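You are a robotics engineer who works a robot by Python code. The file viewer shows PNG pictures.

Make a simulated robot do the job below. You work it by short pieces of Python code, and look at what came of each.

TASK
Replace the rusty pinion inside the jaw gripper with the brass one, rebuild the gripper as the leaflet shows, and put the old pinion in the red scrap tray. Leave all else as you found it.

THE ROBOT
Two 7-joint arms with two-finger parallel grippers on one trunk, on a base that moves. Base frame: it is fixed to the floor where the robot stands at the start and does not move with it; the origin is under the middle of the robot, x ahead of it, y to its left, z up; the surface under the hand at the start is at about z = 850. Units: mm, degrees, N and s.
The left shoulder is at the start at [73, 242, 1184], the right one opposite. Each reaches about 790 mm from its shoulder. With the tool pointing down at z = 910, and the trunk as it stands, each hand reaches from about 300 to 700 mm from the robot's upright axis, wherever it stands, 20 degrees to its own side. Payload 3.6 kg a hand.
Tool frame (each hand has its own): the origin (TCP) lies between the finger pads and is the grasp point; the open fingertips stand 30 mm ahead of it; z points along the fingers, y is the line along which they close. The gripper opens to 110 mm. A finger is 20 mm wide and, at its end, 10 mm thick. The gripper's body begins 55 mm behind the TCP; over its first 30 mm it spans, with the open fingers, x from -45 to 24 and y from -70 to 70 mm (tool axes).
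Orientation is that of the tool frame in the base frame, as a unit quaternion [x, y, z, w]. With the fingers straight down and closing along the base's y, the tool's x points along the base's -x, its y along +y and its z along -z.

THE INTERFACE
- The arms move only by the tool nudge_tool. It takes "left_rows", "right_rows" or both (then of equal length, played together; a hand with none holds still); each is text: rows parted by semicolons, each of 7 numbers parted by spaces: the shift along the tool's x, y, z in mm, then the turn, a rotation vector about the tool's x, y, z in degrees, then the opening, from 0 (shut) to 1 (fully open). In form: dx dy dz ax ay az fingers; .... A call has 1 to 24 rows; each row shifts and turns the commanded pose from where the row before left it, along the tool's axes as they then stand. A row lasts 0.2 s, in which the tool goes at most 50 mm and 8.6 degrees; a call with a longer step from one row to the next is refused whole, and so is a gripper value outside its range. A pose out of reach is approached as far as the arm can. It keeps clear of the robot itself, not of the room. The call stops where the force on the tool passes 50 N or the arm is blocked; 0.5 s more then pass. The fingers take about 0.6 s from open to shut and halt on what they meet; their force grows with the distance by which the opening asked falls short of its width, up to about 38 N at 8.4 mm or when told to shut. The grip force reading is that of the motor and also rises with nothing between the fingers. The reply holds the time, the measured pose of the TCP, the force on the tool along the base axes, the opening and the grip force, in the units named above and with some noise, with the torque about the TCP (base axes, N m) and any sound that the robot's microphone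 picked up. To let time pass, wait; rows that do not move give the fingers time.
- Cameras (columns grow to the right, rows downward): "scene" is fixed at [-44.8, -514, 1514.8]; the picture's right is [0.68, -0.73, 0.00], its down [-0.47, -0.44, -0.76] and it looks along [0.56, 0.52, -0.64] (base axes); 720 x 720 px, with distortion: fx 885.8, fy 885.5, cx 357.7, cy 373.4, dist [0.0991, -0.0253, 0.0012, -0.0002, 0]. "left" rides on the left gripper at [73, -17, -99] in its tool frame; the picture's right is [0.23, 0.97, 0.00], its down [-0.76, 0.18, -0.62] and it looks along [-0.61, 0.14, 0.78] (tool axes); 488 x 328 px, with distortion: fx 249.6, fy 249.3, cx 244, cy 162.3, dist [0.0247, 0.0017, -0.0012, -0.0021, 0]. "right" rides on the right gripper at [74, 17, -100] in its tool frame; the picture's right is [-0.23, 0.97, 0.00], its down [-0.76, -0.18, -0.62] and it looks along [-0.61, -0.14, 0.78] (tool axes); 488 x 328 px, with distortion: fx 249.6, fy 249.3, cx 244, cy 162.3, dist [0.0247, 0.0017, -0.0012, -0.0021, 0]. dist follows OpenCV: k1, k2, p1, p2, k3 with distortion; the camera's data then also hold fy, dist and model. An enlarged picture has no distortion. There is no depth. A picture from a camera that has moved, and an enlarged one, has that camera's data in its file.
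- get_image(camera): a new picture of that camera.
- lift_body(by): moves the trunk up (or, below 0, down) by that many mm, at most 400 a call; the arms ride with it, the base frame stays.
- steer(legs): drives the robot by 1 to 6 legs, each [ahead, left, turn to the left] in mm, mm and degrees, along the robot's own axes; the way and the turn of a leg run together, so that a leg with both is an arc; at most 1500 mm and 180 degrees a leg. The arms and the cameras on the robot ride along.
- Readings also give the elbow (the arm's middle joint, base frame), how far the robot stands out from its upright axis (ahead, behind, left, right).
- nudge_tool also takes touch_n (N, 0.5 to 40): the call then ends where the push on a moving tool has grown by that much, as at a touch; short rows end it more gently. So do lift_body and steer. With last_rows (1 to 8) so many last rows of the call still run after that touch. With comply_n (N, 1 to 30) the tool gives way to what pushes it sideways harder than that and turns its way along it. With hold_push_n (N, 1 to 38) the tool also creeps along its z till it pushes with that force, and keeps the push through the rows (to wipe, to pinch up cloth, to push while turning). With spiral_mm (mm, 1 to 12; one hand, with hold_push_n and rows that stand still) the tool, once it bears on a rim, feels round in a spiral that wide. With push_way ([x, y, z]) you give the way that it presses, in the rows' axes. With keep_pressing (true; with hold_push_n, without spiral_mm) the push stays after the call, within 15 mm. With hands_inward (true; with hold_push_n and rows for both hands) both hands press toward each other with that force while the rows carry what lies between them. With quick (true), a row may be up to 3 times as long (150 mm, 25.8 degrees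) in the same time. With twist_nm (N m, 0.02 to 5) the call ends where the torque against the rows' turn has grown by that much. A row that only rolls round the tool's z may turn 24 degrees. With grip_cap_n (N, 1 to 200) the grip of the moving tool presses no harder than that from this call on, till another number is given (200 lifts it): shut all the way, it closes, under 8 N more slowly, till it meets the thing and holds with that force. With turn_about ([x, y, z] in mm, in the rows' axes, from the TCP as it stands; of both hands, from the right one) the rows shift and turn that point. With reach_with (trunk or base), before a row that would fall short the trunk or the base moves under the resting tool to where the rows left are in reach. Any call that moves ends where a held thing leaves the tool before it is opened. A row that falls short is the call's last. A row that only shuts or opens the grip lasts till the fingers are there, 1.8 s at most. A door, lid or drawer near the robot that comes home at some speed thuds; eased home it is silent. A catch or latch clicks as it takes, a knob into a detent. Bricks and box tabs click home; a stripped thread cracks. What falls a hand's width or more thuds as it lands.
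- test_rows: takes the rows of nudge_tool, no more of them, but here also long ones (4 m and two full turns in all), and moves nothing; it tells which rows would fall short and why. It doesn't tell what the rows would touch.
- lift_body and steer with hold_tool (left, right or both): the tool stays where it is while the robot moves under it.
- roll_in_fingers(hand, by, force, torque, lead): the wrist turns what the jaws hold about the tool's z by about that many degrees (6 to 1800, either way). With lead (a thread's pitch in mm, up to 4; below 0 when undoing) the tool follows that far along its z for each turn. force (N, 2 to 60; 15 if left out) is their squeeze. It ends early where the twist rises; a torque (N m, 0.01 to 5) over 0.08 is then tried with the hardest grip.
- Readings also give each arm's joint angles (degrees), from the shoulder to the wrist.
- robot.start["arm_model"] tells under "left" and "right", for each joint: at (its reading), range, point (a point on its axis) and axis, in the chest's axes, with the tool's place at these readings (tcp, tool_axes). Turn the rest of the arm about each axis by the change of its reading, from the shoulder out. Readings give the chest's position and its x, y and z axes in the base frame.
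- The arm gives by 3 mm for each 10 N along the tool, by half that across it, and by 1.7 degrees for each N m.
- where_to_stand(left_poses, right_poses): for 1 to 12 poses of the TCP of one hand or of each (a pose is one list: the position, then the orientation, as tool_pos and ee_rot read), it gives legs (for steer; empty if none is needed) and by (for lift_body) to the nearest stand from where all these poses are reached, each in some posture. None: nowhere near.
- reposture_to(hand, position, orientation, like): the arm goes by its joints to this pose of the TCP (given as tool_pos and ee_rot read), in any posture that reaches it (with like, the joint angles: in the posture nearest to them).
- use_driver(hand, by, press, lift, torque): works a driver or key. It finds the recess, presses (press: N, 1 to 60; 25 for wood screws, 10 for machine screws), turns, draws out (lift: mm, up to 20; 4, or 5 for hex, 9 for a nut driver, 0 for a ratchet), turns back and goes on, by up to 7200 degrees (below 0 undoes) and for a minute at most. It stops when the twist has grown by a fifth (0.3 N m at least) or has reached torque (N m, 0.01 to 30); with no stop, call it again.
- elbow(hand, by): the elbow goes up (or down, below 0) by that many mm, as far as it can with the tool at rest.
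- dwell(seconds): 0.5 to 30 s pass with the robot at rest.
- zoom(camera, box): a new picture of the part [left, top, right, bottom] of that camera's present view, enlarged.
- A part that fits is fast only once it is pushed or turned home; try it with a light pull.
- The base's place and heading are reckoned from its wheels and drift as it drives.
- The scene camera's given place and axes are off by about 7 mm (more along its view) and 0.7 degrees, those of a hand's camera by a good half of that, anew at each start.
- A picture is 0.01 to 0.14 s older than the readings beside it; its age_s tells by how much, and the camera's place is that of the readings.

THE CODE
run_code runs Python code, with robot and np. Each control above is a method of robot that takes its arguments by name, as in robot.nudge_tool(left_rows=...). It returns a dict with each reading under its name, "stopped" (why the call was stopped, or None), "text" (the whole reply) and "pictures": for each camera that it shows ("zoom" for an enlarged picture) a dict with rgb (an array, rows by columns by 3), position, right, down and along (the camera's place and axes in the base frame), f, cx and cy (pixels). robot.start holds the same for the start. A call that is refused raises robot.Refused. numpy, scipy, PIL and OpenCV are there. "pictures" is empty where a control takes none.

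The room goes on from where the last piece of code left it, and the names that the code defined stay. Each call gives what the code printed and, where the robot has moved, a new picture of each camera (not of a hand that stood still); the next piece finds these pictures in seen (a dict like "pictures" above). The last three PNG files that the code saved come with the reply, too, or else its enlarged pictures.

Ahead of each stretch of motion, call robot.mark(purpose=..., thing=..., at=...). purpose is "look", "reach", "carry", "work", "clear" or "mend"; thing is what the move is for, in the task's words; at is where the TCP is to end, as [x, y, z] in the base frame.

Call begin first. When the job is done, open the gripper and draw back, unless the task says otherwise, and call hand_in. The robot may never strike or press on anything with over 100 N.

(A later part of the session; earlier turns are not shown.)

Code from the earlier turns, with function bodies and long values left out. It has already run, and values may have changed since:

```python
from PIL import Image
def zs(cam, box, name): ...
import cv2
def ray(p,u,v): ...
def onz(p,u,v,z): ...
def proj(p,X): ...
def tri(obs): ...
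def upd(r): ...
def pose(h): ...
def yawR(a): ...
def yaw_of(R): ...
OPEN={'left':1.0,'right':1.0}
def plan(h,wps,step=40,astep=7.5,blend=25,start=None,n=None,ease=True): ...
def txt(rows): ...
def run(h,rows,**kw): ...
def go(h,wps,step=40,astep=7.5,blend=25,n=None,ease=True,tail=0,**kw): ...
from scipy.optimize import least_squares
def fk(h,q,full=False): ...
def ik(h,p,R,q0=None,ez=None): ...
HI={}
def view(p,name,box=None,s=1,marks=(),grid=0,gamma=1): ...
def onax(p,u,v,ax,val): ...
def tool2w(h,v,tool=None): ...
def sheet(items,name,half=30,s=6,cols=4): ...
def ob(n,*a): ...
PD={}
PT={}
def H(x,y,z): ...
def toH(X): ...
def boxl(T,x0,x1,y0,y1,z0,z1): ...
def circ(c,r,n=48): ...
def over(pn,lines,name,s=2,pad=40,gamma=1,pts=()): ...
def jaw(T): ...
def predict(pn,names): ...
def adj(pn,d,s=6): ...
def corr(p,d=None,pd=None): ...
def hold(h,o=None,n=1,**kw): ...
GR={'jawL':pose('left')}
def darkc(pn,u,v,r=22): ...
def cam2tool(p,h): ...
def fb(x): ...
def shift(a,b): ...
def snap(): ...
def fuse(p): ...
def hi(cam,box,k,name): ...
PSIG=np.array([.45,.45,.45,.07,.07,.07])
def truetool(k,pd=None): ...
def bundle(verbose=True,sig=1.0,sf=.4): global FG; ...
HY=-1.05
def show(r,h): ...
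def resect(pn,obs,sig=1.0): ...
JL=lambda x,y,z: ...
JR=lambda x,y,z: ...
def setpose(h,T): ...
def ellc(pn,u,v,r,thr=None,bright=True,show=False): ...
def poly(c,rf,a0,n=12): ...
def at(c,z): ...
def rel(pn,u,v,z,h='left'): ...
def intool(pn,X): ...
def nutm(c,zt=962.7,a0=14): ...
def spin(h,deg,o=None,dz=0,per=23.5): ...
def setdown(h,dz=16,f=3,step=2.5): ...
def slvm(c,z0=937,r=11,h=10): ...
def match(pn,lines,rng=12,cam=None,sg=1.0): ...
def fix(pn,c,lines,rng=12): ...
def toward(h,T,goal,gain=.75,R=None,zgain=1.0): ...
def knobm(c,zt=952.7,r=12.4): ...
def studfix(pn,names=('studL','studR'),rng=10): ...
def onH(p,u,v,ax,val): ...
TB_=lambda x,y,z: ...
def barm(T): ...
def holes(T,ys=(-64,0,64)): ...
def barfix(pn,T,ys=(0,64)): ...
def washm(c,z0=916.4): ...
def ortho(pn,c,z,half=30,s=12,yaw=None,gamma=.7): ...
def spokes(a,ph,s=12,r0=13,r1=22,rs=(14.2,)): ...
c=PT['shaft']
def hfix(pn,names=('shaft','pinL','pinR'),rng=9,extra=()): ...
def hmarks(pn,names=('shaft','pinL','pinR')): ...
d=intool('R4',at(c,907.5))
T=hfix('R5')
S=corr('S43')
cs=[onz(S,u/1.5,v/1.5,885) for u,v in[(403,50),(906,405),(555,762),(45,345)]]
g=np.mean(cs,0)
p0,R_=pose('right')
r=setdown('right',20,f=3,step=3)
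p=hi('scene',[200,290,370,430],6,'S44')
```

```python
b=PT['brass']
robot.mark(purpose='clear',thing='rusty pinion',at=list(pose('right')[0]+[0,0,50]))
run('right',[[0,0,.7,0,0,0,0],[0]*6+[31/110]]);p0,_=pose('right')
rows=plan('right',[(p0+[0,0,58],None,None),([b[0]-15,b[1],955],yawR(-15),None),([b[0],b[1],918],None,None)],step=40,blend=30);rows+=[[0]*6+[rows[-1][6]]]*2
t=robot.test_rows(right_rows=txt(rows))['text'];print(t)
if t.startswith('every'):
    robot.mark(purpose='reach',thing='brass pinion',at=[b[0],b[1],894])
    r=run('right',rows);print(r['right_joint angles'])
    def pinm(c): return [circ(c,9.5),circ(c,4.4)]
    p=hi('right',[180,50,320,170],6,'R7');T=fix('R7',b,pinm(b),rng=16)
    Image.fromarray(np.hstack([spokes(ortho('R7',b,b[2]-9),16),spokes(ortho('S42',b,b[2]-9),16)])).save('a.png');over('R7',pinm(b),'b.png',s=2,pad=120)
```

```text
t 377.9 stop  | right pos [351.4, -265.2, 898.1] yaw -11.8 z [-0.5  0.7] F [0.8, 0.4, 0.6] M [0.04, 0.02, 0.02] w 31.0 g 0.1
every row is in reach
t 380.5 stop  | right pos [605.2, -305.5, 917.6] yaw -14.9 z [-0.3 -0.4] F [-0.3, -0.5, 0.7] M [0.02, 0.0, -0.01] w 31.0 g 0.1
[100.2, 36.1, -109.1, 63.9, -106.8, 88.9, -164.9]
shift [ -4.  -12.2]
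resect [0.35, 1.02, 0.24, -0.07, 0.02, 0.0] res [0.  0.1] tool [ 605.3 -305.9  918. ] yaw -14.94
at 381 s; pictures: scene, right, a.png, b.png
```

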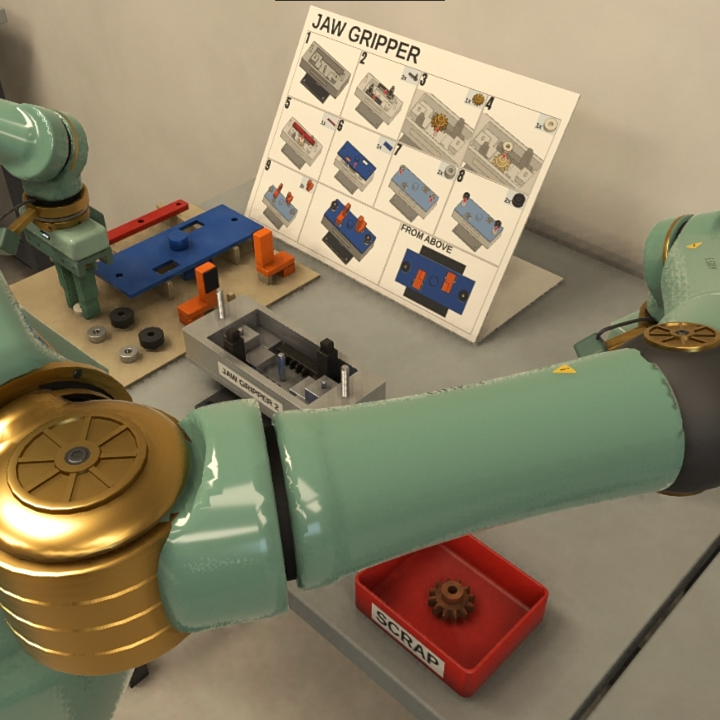

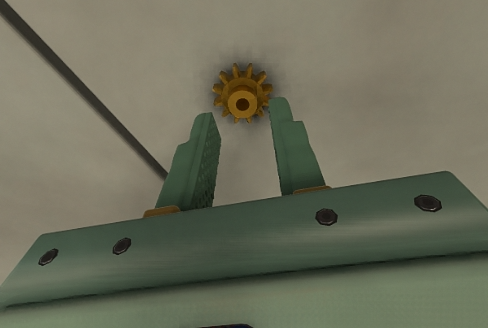

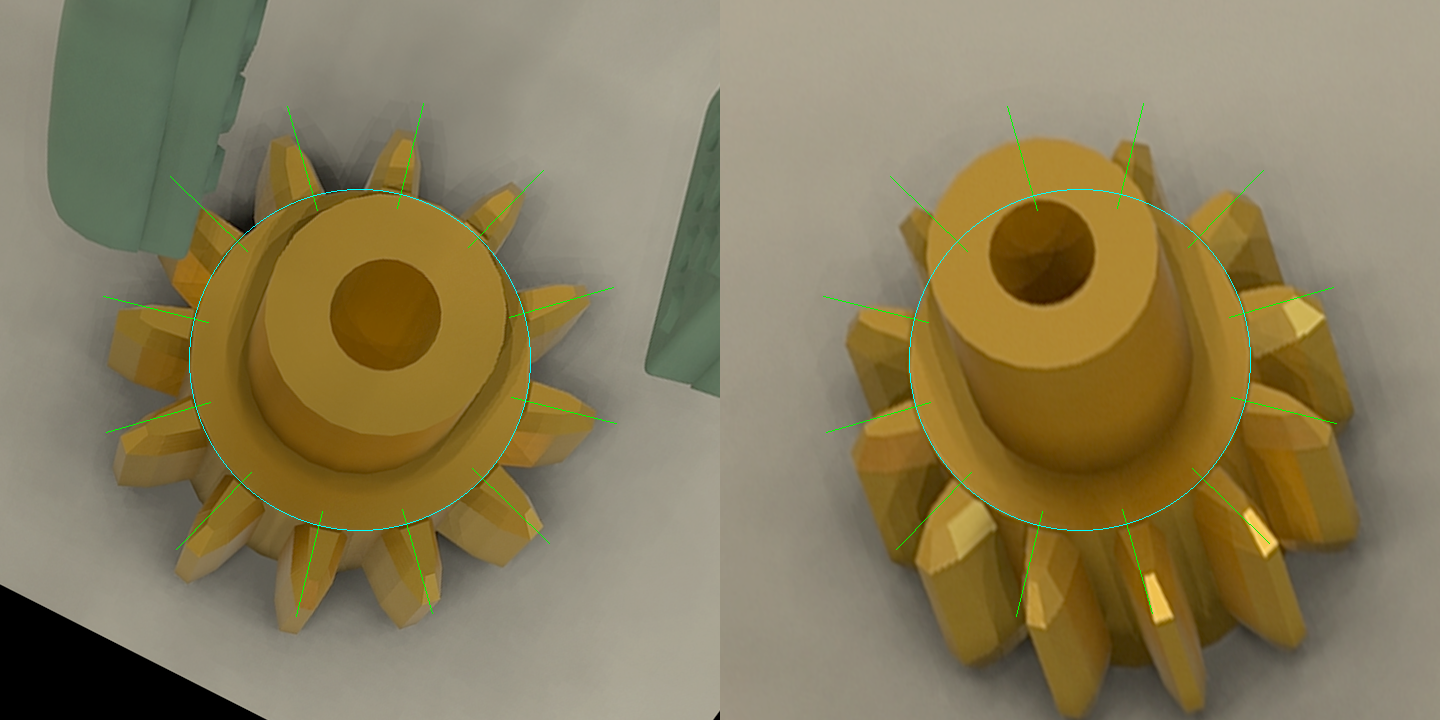

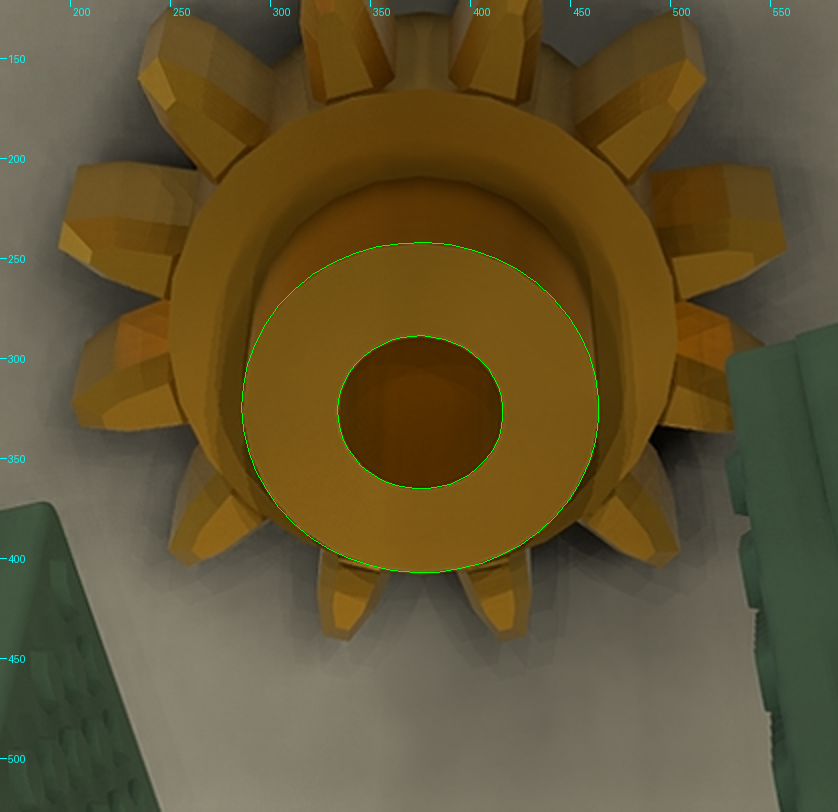

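```python
YP=-13.6
toward('right',T,b,gain=.7,R=yawR(YP));setpose('right',(pose('right')[0],T[1]))
r=go('right',[(at(b,906),yawR(YP),None),(at(b,893.8),None,27)],step=6,touch_n=6,tail=1)
p=hi('right',[180,70,320,170],6,'R8');T=fix('R8',b,pinm(b),rng=18);d=intool('R8',b);print(d);over('R8',pinm(b),'b.png',s=1.5,pad=120)
if not r['stopped'] and abs(d[0])<3 and abs(d[1])<3.3:
    toward('right',T,b,gain=.9,R=yawR(YP))
    r=run('right',plan('right',[(at(b,893.7),yawR(YP),23.5)],n=1)+[[0]*6+[23.5/110]]+[[0]*6+[0]]*2)
    p=hi('right',[110,20,400,190],4,'R9');view(p,'a.png',s=1.2,gamma=.7,grid=100)
```

```text
t 382.1 stop  | right pos [601.4, -306.8, 893.8] yaw -13.8 z [0.  0.2] F [0.0, -0.3, -0.1] M [0.0, 0.01, 0.0] w 27.0 g 0.0
shift [-4. -8.]
resect [0.33, 0.64, 0.09, -0.04, 0.02, 0.0] res [0.  0.1] tool [ 602.8 -307.2  894.1] yaw -13.77
[-0.2  1.5 23.4]
t 383.2 stop  | right pos [602.0, -303.8, 893.2] yaw -13.8 z [0.  0.2] F [-0.5, 1.0, 1.5] M [-0.01, -0.02, -0.03] w 17.0 g 37.6
at 383 s; pictures: scene, right, b.png, a.png
```

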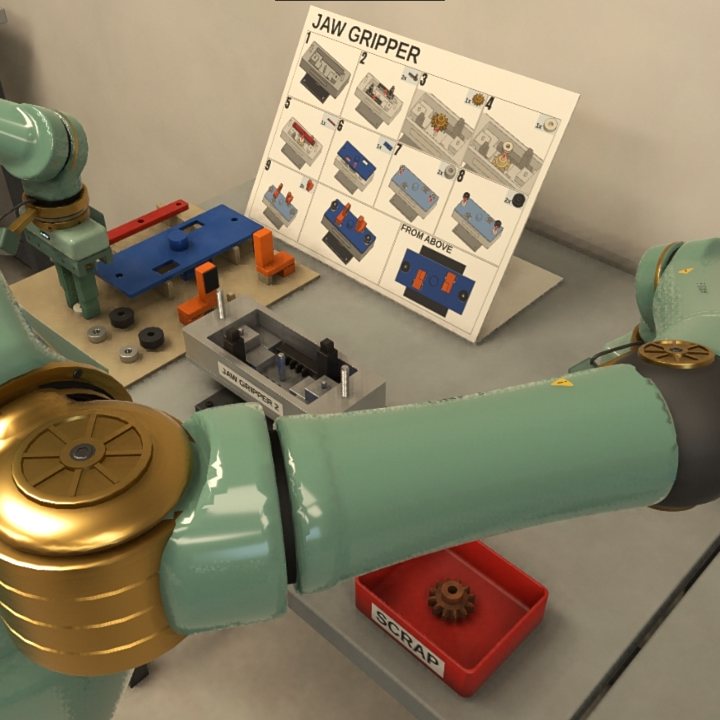

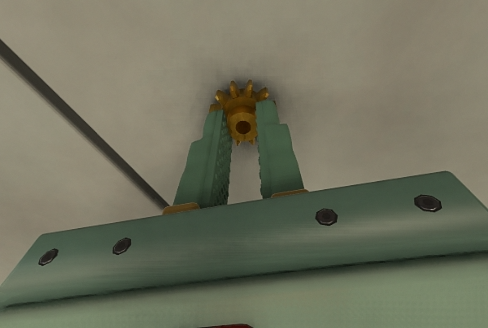

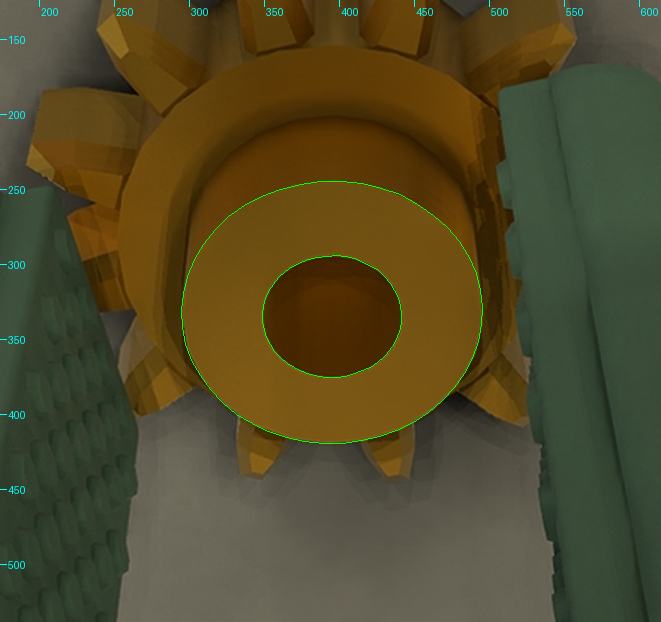

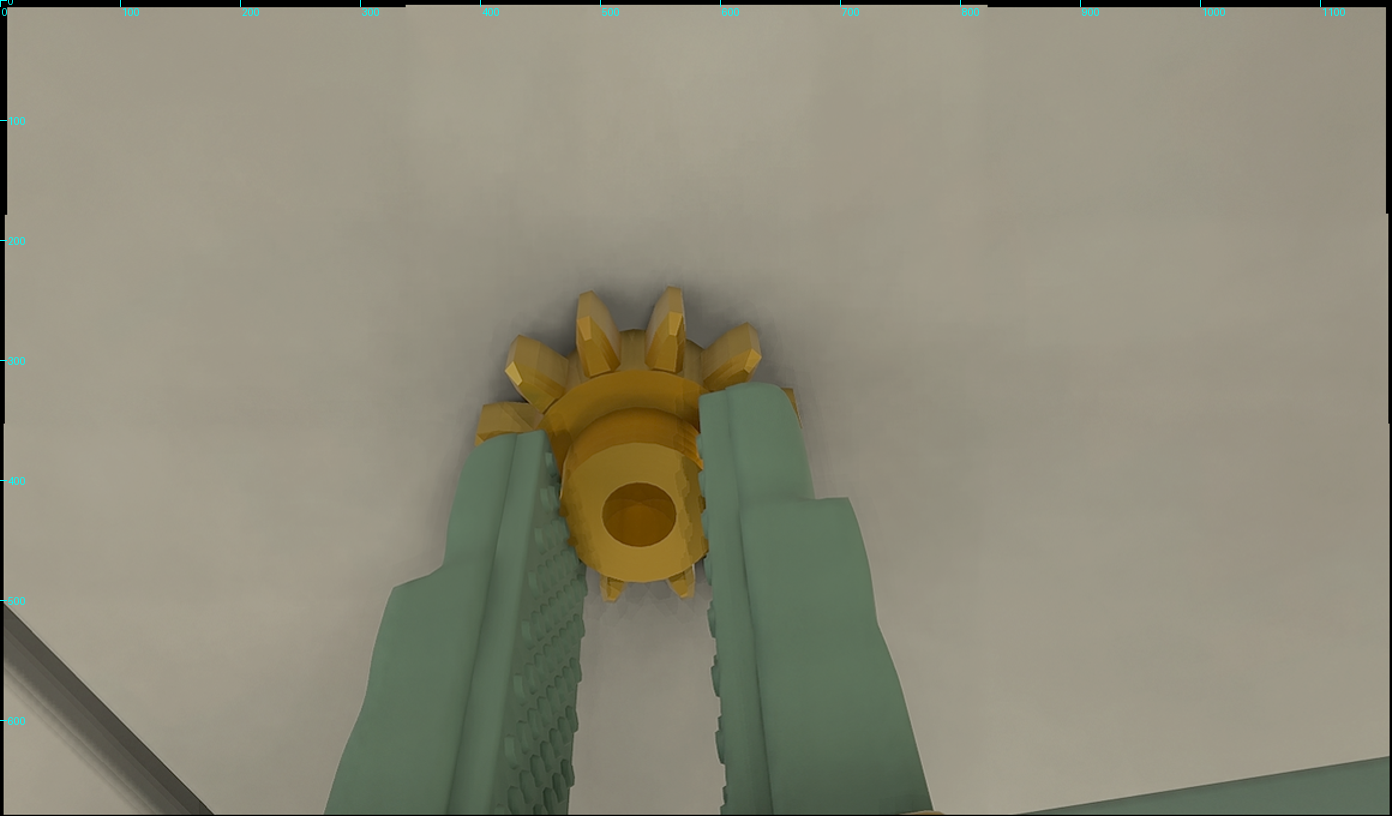

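```python
def inhand(pn,v): T=truetool(pn);return T[0]+T[1].apply(v)
def tcirc(pn,x,y,z,r): return [inhand(pn,[x+r*np.cos(t),y+r*np.sin(t),z]) for t in np.linspace(0,2*np.pi,49)]
def findin(pn,z,rs,x0=0,y0=0,rng=12):
    """centre (tool frame) of concentric circles lying at tool height z"""
    d=match(pn,[tcirc(pn,x0,y0,z,r) for r in rs],rng);C=corr(pn);o,dd=ray(C,*(proj(C,inhand(pn,[x0,y0,z]))+d));T=truetool(pn)
    o=T[1].inv().apply(o-T[0]);dd=T[1].inv().apply(dd);return o+dd*(z-o[2])/dd[2]
def tortho(pn,v,half=26,s=14):
    C=corr(pn);src=[proj(C,inhand(pn,np.array(v)+[-x,y,0])) for x,y in((half,half),(half,-half),(-half,-half),(-half,half))];W=int(2*half*s)
    M=cv2.getPerspectiveTransform(np.float32(src),np.float32([[0,0],[W,0],[W,W],[0,W]]))
    return (255*(cv2.warpPerspective(HI[pn]['rgb'],M,(W,W),flags=cv2.INTER_CUBIC)/255.)**.7).astype(np.uint8)
a=findin('R6',23.4,[4.4]);bb=findin('R9',23.2,[4.4]);print(a,bb)
Image.fromarray(np.hstack([spokes(tortho('R6',a+[0,0,9]),0,s=14),spokes(tortho('R9',bb+[0,0,9]),7,s=14)])).save('a.png')
```

```text
[-0.8 -0.2 23.4] [-0.6 -0.3 23.2]
at 383 s; pictures: a.png
```

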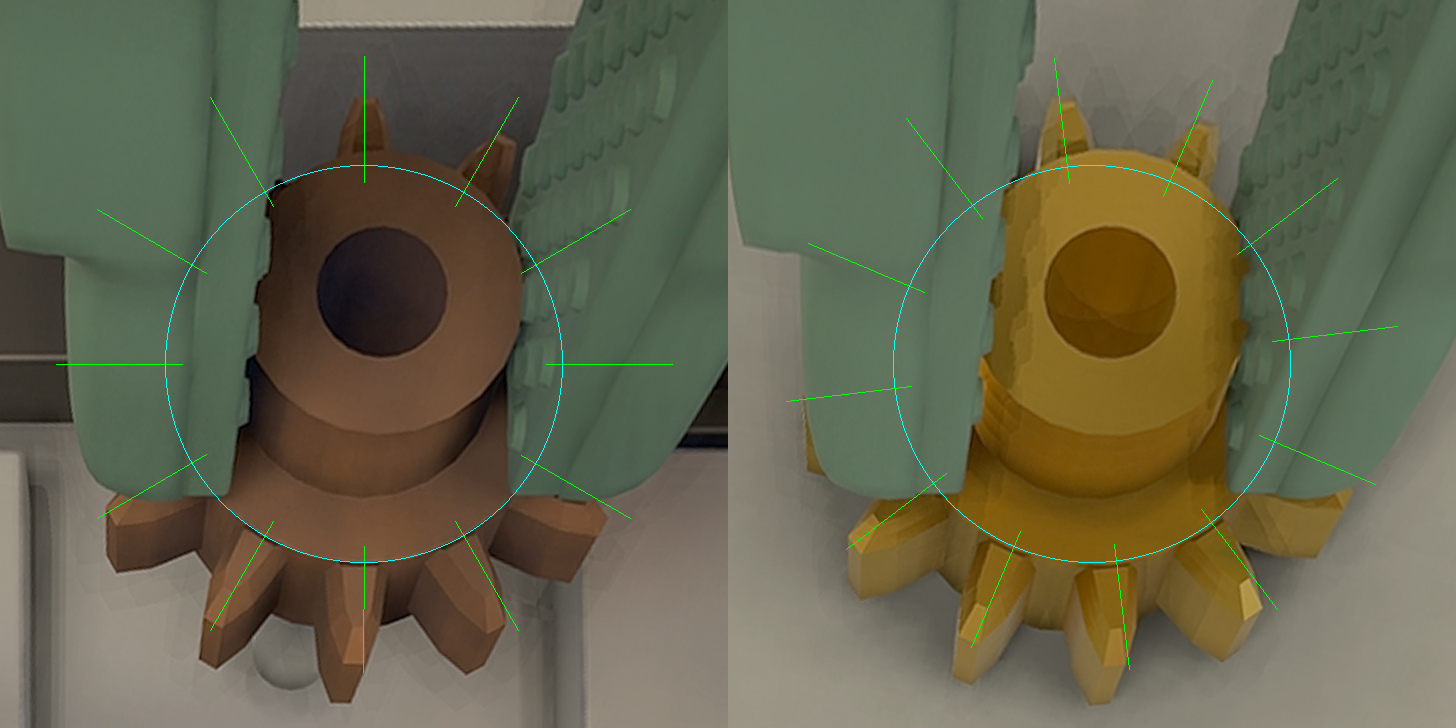

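```python
YI=-6.9;c=PT['shaft']
def tcp_for(part_tool,world,R): return np.array(world)-R.apply(part_tool)
g=tcp_for(bb+[0,0,21],at(c,938),yawR(YI));print(g)
robot.mark(purpose='carry',thing='brass pinion',at=[g[0],g[1],939.6])
p0,_=pose('right')
r=go('right',[(p0+[0,0,60],None,None),([500,-130,1028],yawR(-10),None),([g[0],g[1]-4,1030],yawR(YI),None),(at(g,1000),None,None)],step=40,blend=30)
r=go('right',[(g,yawR(YI),None)],step=7,tail=1,touch_n=5)
p=hi('right',[60,20,460,200],4,'R10');T=hfix('R10',('pinL','pinR','studL','studR'));bb=findin('R10',23.2,[4.4]);print(bb,'bore bottom',inhand('R10',bb+[0,0,21])-c,T[1].apply([0,0,100]))
over('R10',hmarks('R10',('pinL','pinR','studL','studR'))+[tcirc('R10',*bb,4.4)],'a.png',s=1,gamma=.7,pad=130)
```

```text
[430.4  27.5 982.2]
t 386.3 stop  | right pos [428.9, 29.0, 1000.3] yaw -6.8 z [-0.  -0.6] F [-0.5, -0.6, -0.8] M [0.01, 0.0, 0.0] w 17.0 g 37.9
t 387.5 stop  | right pos [431.9, 25.9, 981.3] yaw -6.9 z [0.6 0.2] F [-0.8, -0.4, -1.6] M [0.01, -0.01, 0.02] w 17.0 g 37.9
resect [-0.26, 0.17, -0.8, -0.02, -0.02, -0.25] res [ 1.4 -0.7  3.2 -3.5 -1.7 -1.3 -2.1  5.7] tool [430.8  25.9 982.3] yaw -6.67
[-0.6 -0.3 23.2] bore bottom [ 0.6 -1.7  8. ] [   0.5   -0.1 -100. ]
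at 388 s; pictures: scene, right, a.png
```

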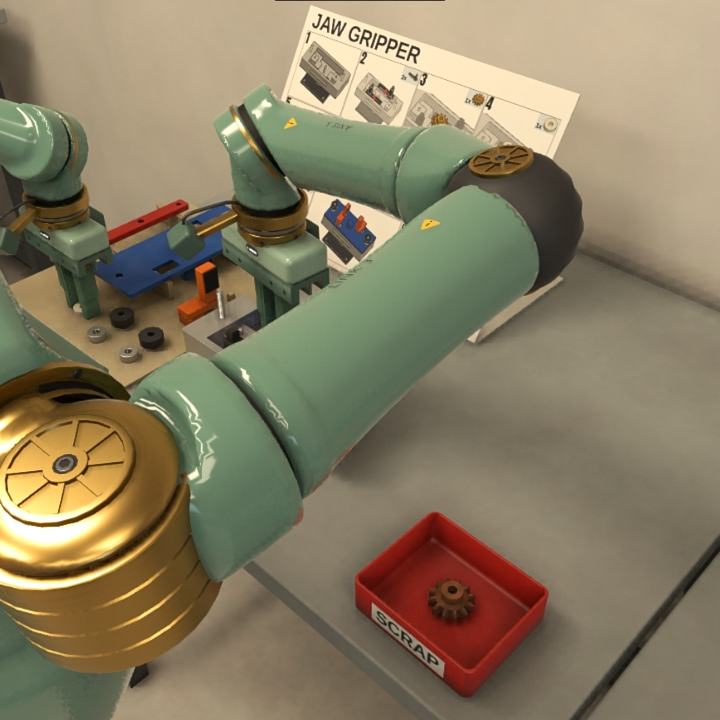

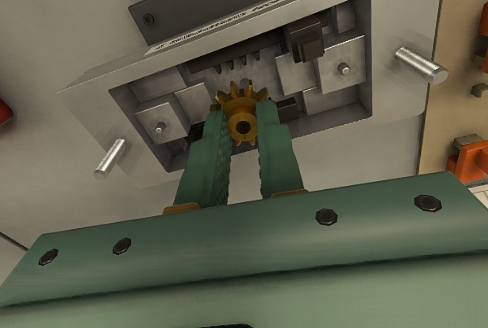

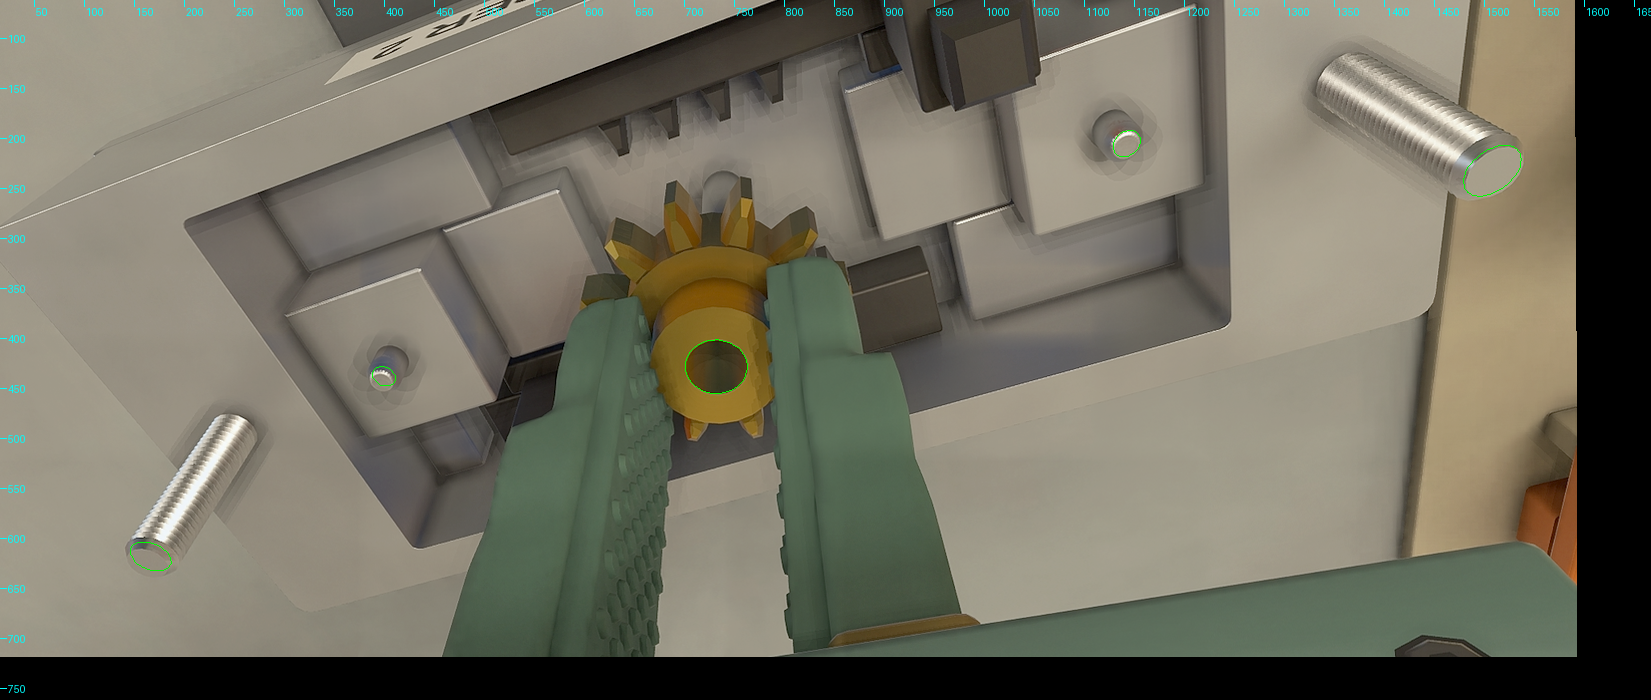

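```python
RR=dict(shaft=2.75,pinL=2.0,pinR=2.0,studL=3,studR=3)
def resect(pn,obs,sig=1.0,quiet=False):
    def f(d):
        C=corr(HI[pn],None,d);return np.r_[np.ravel([(proj(C,PT[n] if isinstance(n,str) else n)-uv)/sig for n,uv in obs]),d/PSIG]
    s=least_squares(f,np.zeros(6),loss='cauchy',f_scale=1.8) if len(obs)>2 else least_squares(f,np.zeros(6));PD[pn]=s.x;T=truetool(pn)
    if not quiet: print('resect',np.round(s.x,2).tolist(),'res',s.fun[:-6]*sig,'tool',T[0],'yaw %.2f'%yaw_of(T[1]))
    return T
def hfix(pn,names=('shaft','pinL','pinR'),rng=9,extra=()):
    PD.pop(pn,None)
    for k,g_ in enumerate((rng,3)):
        T=resect(pn,[(n,proj(corr(pn),PT[n])+match(pn,[circ(PT[n],RR[n])],g_)) for n in names]+list(extra),quiet=k==0)
    return T
T=hfix('R10',('pinL','pinR','studL','studR'),extra=[('labTR',(340.5,146))]);print('bore bottom',inhand('R10',bb+[0,0,21])-c,T[1].apply([0,0,100]))
sheet(predict('R10',['pinL','pinR','studL','studR','labTR']),'a.png',half=30,s=4,cols=5)
```

```text
resect [-0.15, -0.32, -0.15, 0.0, 0.01, -0.06] res [ 0.7  0.3  0.4  0.3 -0.3 -0.8 -0.1 -0.3 -0.7  0.4] tool [430.8  26.1 981.5] yaw -6.81
bore bottom [ 0.7 -1.4  7.1] [   0.6    0.1 -100. ]
at 388 s; pictures: a.png
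```

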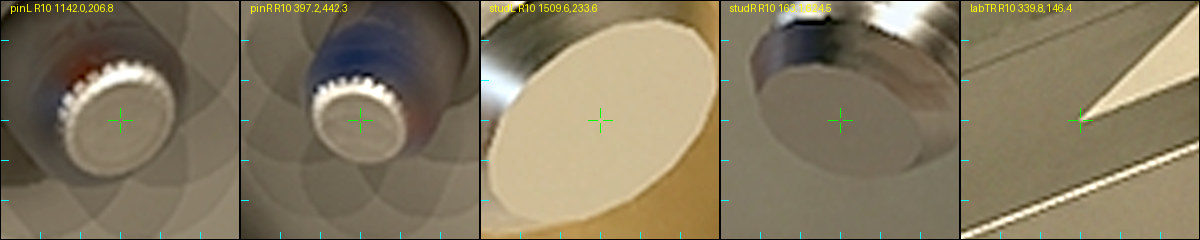

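```python
def nudge(h,world_steps,o=None,**kw):
    """world-frame shifts, each (vector, rows); the orientation stays"""
    R_=pose(h)[1];rows=[]
    for v,n in world_steps: rows+=[list(R_.inv().apply(np.array(v,float)/n))+[0,0,0,OPEN[h] if o is None else o/110]]*n
    return run(h,rows,**kw)
e=inhand('R10',bb+[0,0,21])-c
robot.mark(purpose='work',thing='brass pinion',at=[g[0],g[1],939.6])
r=nudge('right',[([-e[0]*.9,-e[1]*.9,-3],2),([0,0,-22],10)],touch_n=7)
p=hi('right',[110,20,400,190],4,'R11');T=hfix('R11',('pinL','pinR'));b2=findin('R11',23.2,[4.4]);print(b2,'bore bottom',inhand('R11',b2+[0,0,21])-c)
view(p,'a.png',s=1.2,gamma=.7,grid=100)
```

```text
t 389.5 stop stopped in row 7 (right hand): the force on the tool changed by as much as  | right pos [430.2, 26.3, 972.1] yaw -6.9 z [0.6 0.2] F [-0.2, -0.8, -0.4] M [0.01, 0.0, -0.02] w 17.0 g 38.2
resect [-0.03, 0.0, -0.79, 0.0, -0.0, -0.03] res [ 0.5 -0.6 -0.7  0.7] tool [429.7  26.4 973.2] yaw -6.86
[-0.6 -0.3 23.2] bore bottom [-0.5 -1.1 -1.1]
at 389 s; pictures: scene, right, a.png
```

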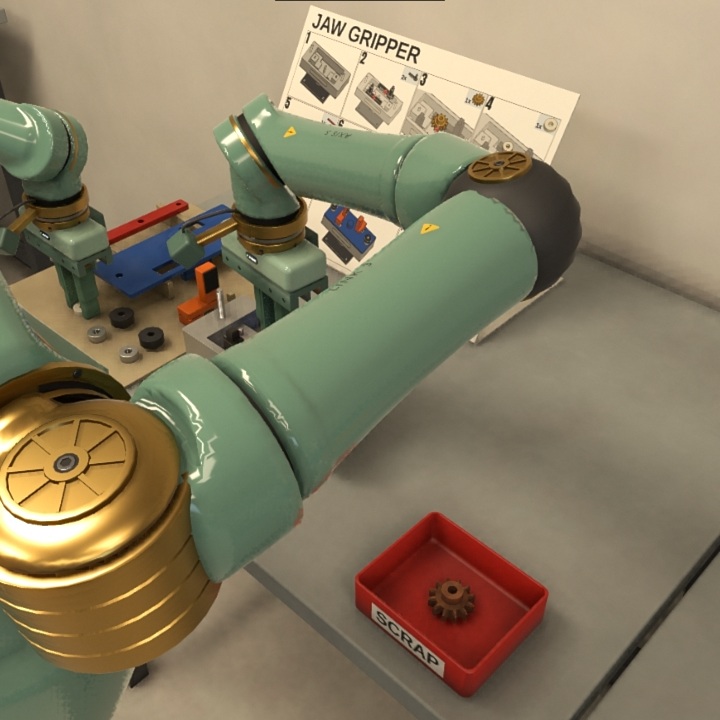

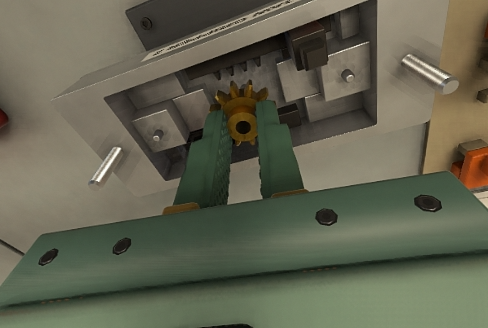

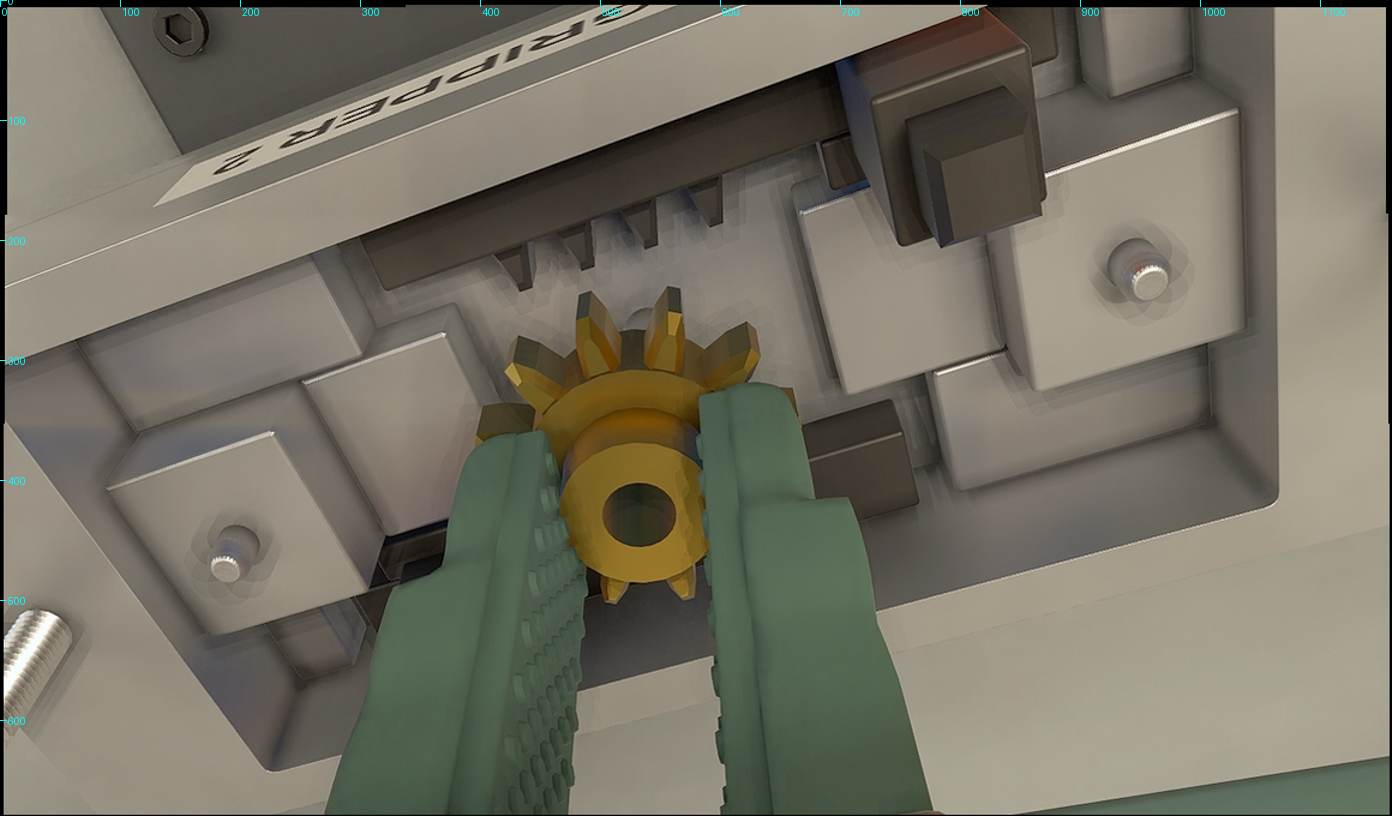

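```python
e=inhand('R11',b2+[0,0,21])-c
r=nudge('right',[([-e[0],-e[1],0],1),([0,0,0],1),([0,0,-4],3),([0,0,-14],6)],touch_n=9)
p=hi('right',[110,20,400,190],4,'R12');T=hfix('R12',('pinL','pinR'));b2=findin('R12',23.2,[4.4]);print(b2,'bore bottom',inhand('R12',b2+[0,0,21])-c)
view(p,'a.png',s=1.2,gamma=.7,grid=100)
```

```text
t 392.0 stop  | right pos [430.9, 27.6, 954.7] yaw -6.9 z [-0.2  0.4] F [0.3, -1.4, -1.4] M [-0.03, 0.0, -0.01] w 17.0 g 38.0
resect [-0.07, 0.42, 0.03, -0.03, -0.0, -0.01] res [-0.   0.  -0.   0.3] tool [431.1  27.6 954.9] yaw -6.86
[-0.6 -0.3 23.2] bore bottom [  0.6   0.2 -19.5]
at 392 s; pictures: scene, right, a.png
```

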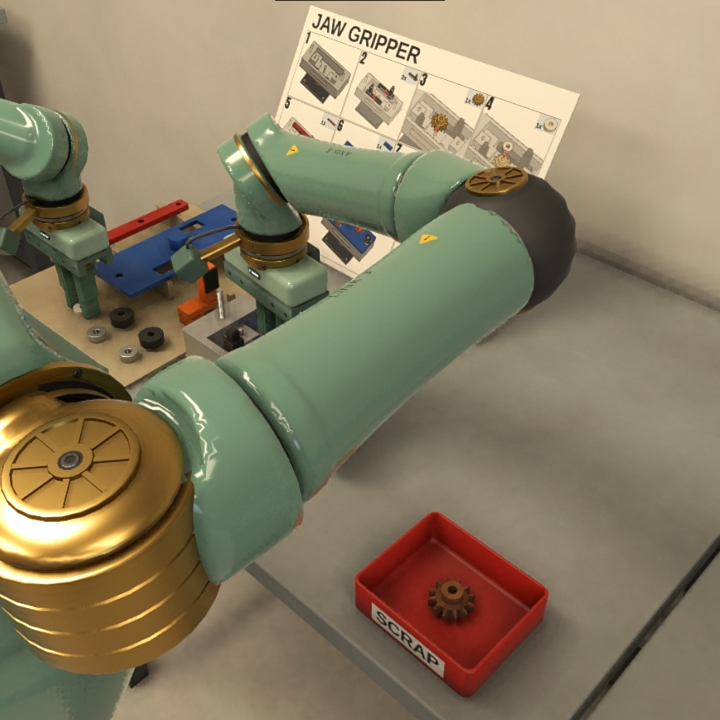

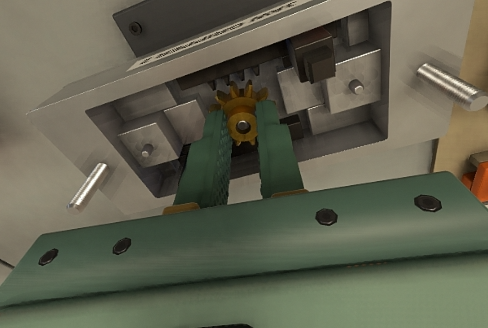

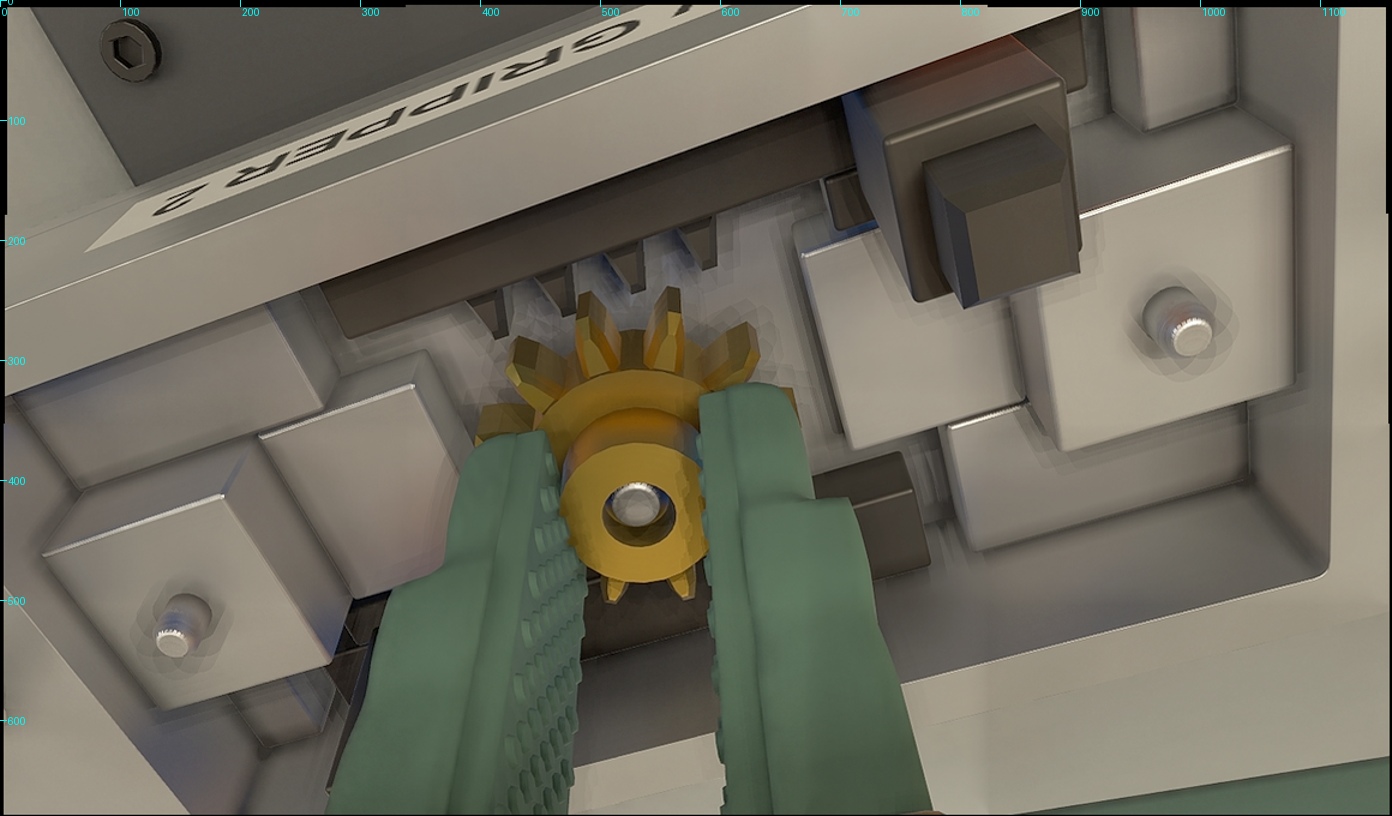

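```python
r=nudge('right',[([-.2,-.2,-19],11)],touch_n=8)
p=hi('right',[110,20,400,190],4,'R13');T=hfix('R13',('pinL','pinR','shaft'));b2=findin('R13',23.2,[9.5]);print(b2,'hub top z',inhand('R13',b2)[2])
view(p,'a.png',s=1.2,gamma=.7,grid=100)
```

```text
t 394.5 stop  | right pos [430.7, 26.7, 937.8] yaw -7.0 z [0.  0.2] F [0.9, -2.1, 3.6] M [-0.1, 0.02, 0.02] w 17.0 g 38.1
resect [0.73, -0.0, 0.34, -0.0, 0.03, -0.02] res [-0.2 -0.2  0.4  0.3  0.1  0. ] tool [430.9  27.7 938.3] yaw -6.95
[-0.6 -0.2 23.2] hub top z 915.1323256284131
at 395 s; pictures: scene, right, a.png
```

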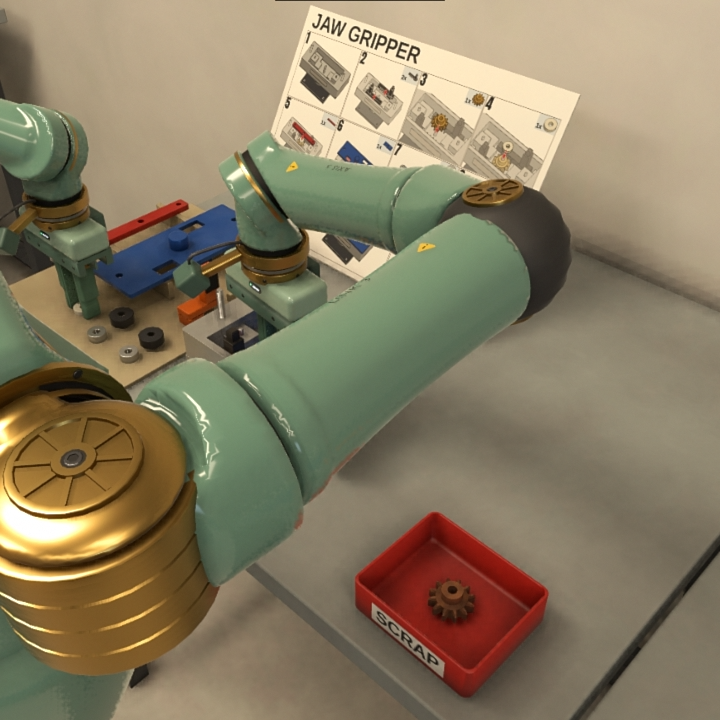

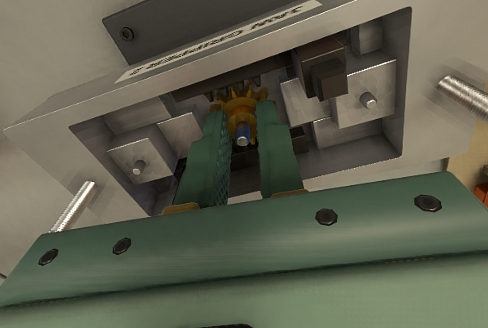

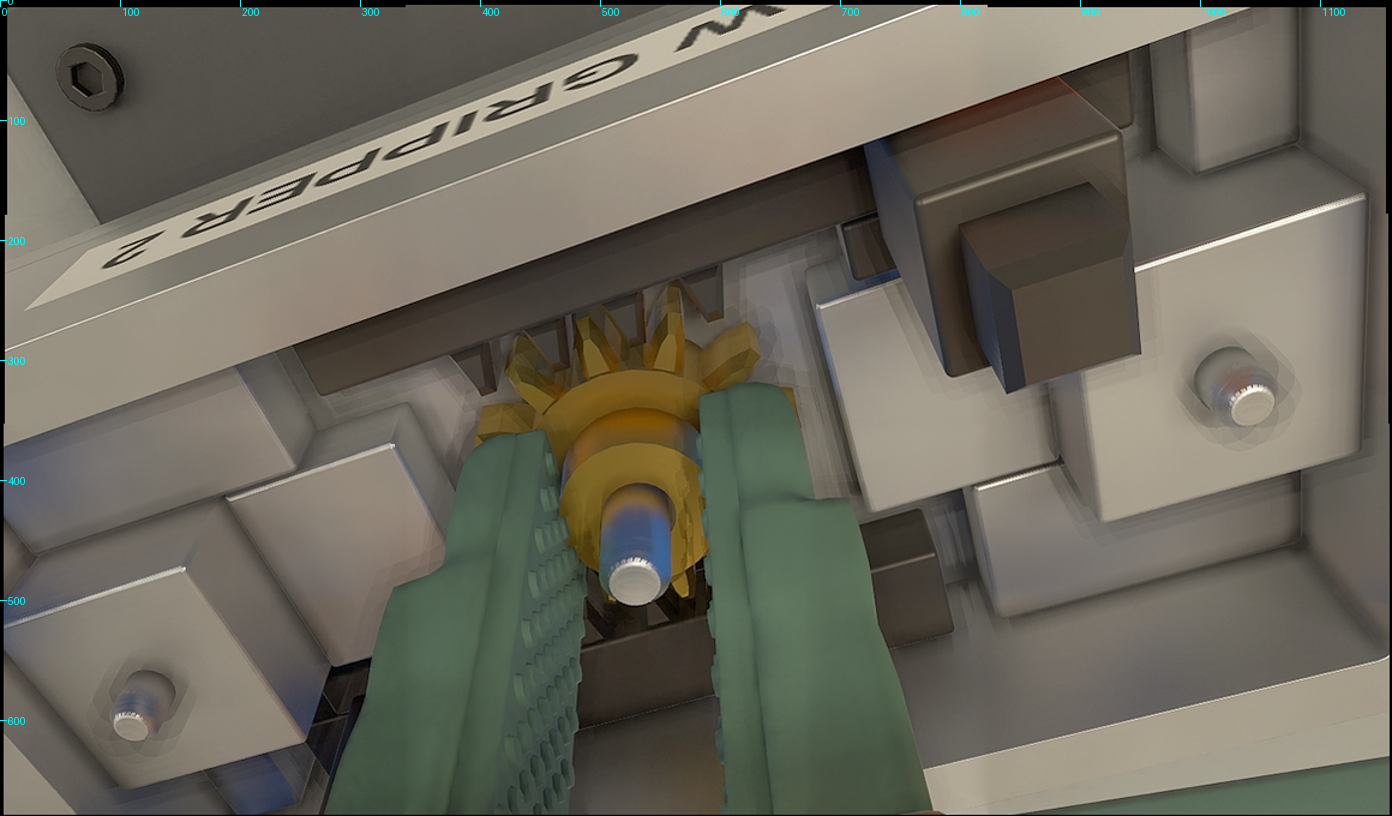

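```python
robot.mark(purpose='clear',thing='brass pinion',at=[485,-345,1005])
hold('right',28)
p0,_=pose('right');q0,_=pose('left')
p=hi('left',[160,60,340,190],4,'L45');wv=findin('L45',24.0,[12,4.3]);print('washer',wv)
g=tcp_for(wv+[0,0,6],at(c,940),yawR(HY));print(g)
A=plan('right',[(p0+[0,0,90],None,None),([455,-170,1030],yawR(-16),40),([485,-345,1005],yawR(-25),60)],step=40,blend=25,n=18)
B=plan('left',[(q0+[0,0,60],None,None),([400,215,1015],None,None),([g[0],g[1]+8,1022],yawR(HY),None),(at(g,992),None,None)],step=40,blend=25,n=15)
B=[[0]*6+[0]]*3+B
print(max(np.linalg.norm(x[:3]) for x in A),max(np.linalg.norm(x[:3]) for x in B))
t=robot.test_rows(left_rows=txt(B),right_rows=txt(A))['text'];print(t)
if t.startswith('every'):
    robot.mark(purpose='carry',thing='washer of the gripper',at=[g[0],g[1],946])
    r=upd(robot.nudge_tool(left_rows=txt(B),right_rows=txt(A)));OPEN['right']=A[-1][6];show(r,'left');show(r,'right')
    p=hi('scene',[200,290,370,430],6,'S46');over('S46',[circ(at(c,916.4),9.5),circ(at(c,907.5),14.2)],'b.png',s=2,gamma=.7,pad=220)
    Image.fromarray(np.hstack([spokes(ortho('S41',c,907.5),0),spokes(ortho('S46',c,907.5),0)])).save('a.png')
```

```text
t 395.5 stop  | right pos [429.6, 28.7, 936.5] yaw -6.8 z [-0.2  0. ] F [-0.6, -0.2, -0.7] M [0.02, 0.01, 0.03] w 28.1 g 0.1
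washer [ 0.6  0.  24. ]
[431.6  27.2 970. ]
27.62656817469316 29.662437627323236
every row is in reach
t 400.1 stop  | left pos [432.9, 27.3, 991.7] yaw -1.1 z [-0.2  0. ] F [-0.9, -0.6, -0.6] M [0.01, 0.0, 0.0] w 22.6 g 38.3
t 400.1 stop  | right pos [485.2, -347.6, 1001.5] yaw -25.0 z [0.3 0.3] F [-0.3, -0.2, 0.1] M [-0.01, 0.02, -0.01] w 60.1 g 0.0
at 400 s; pictures: scene, right, left, b.png, a.png
```

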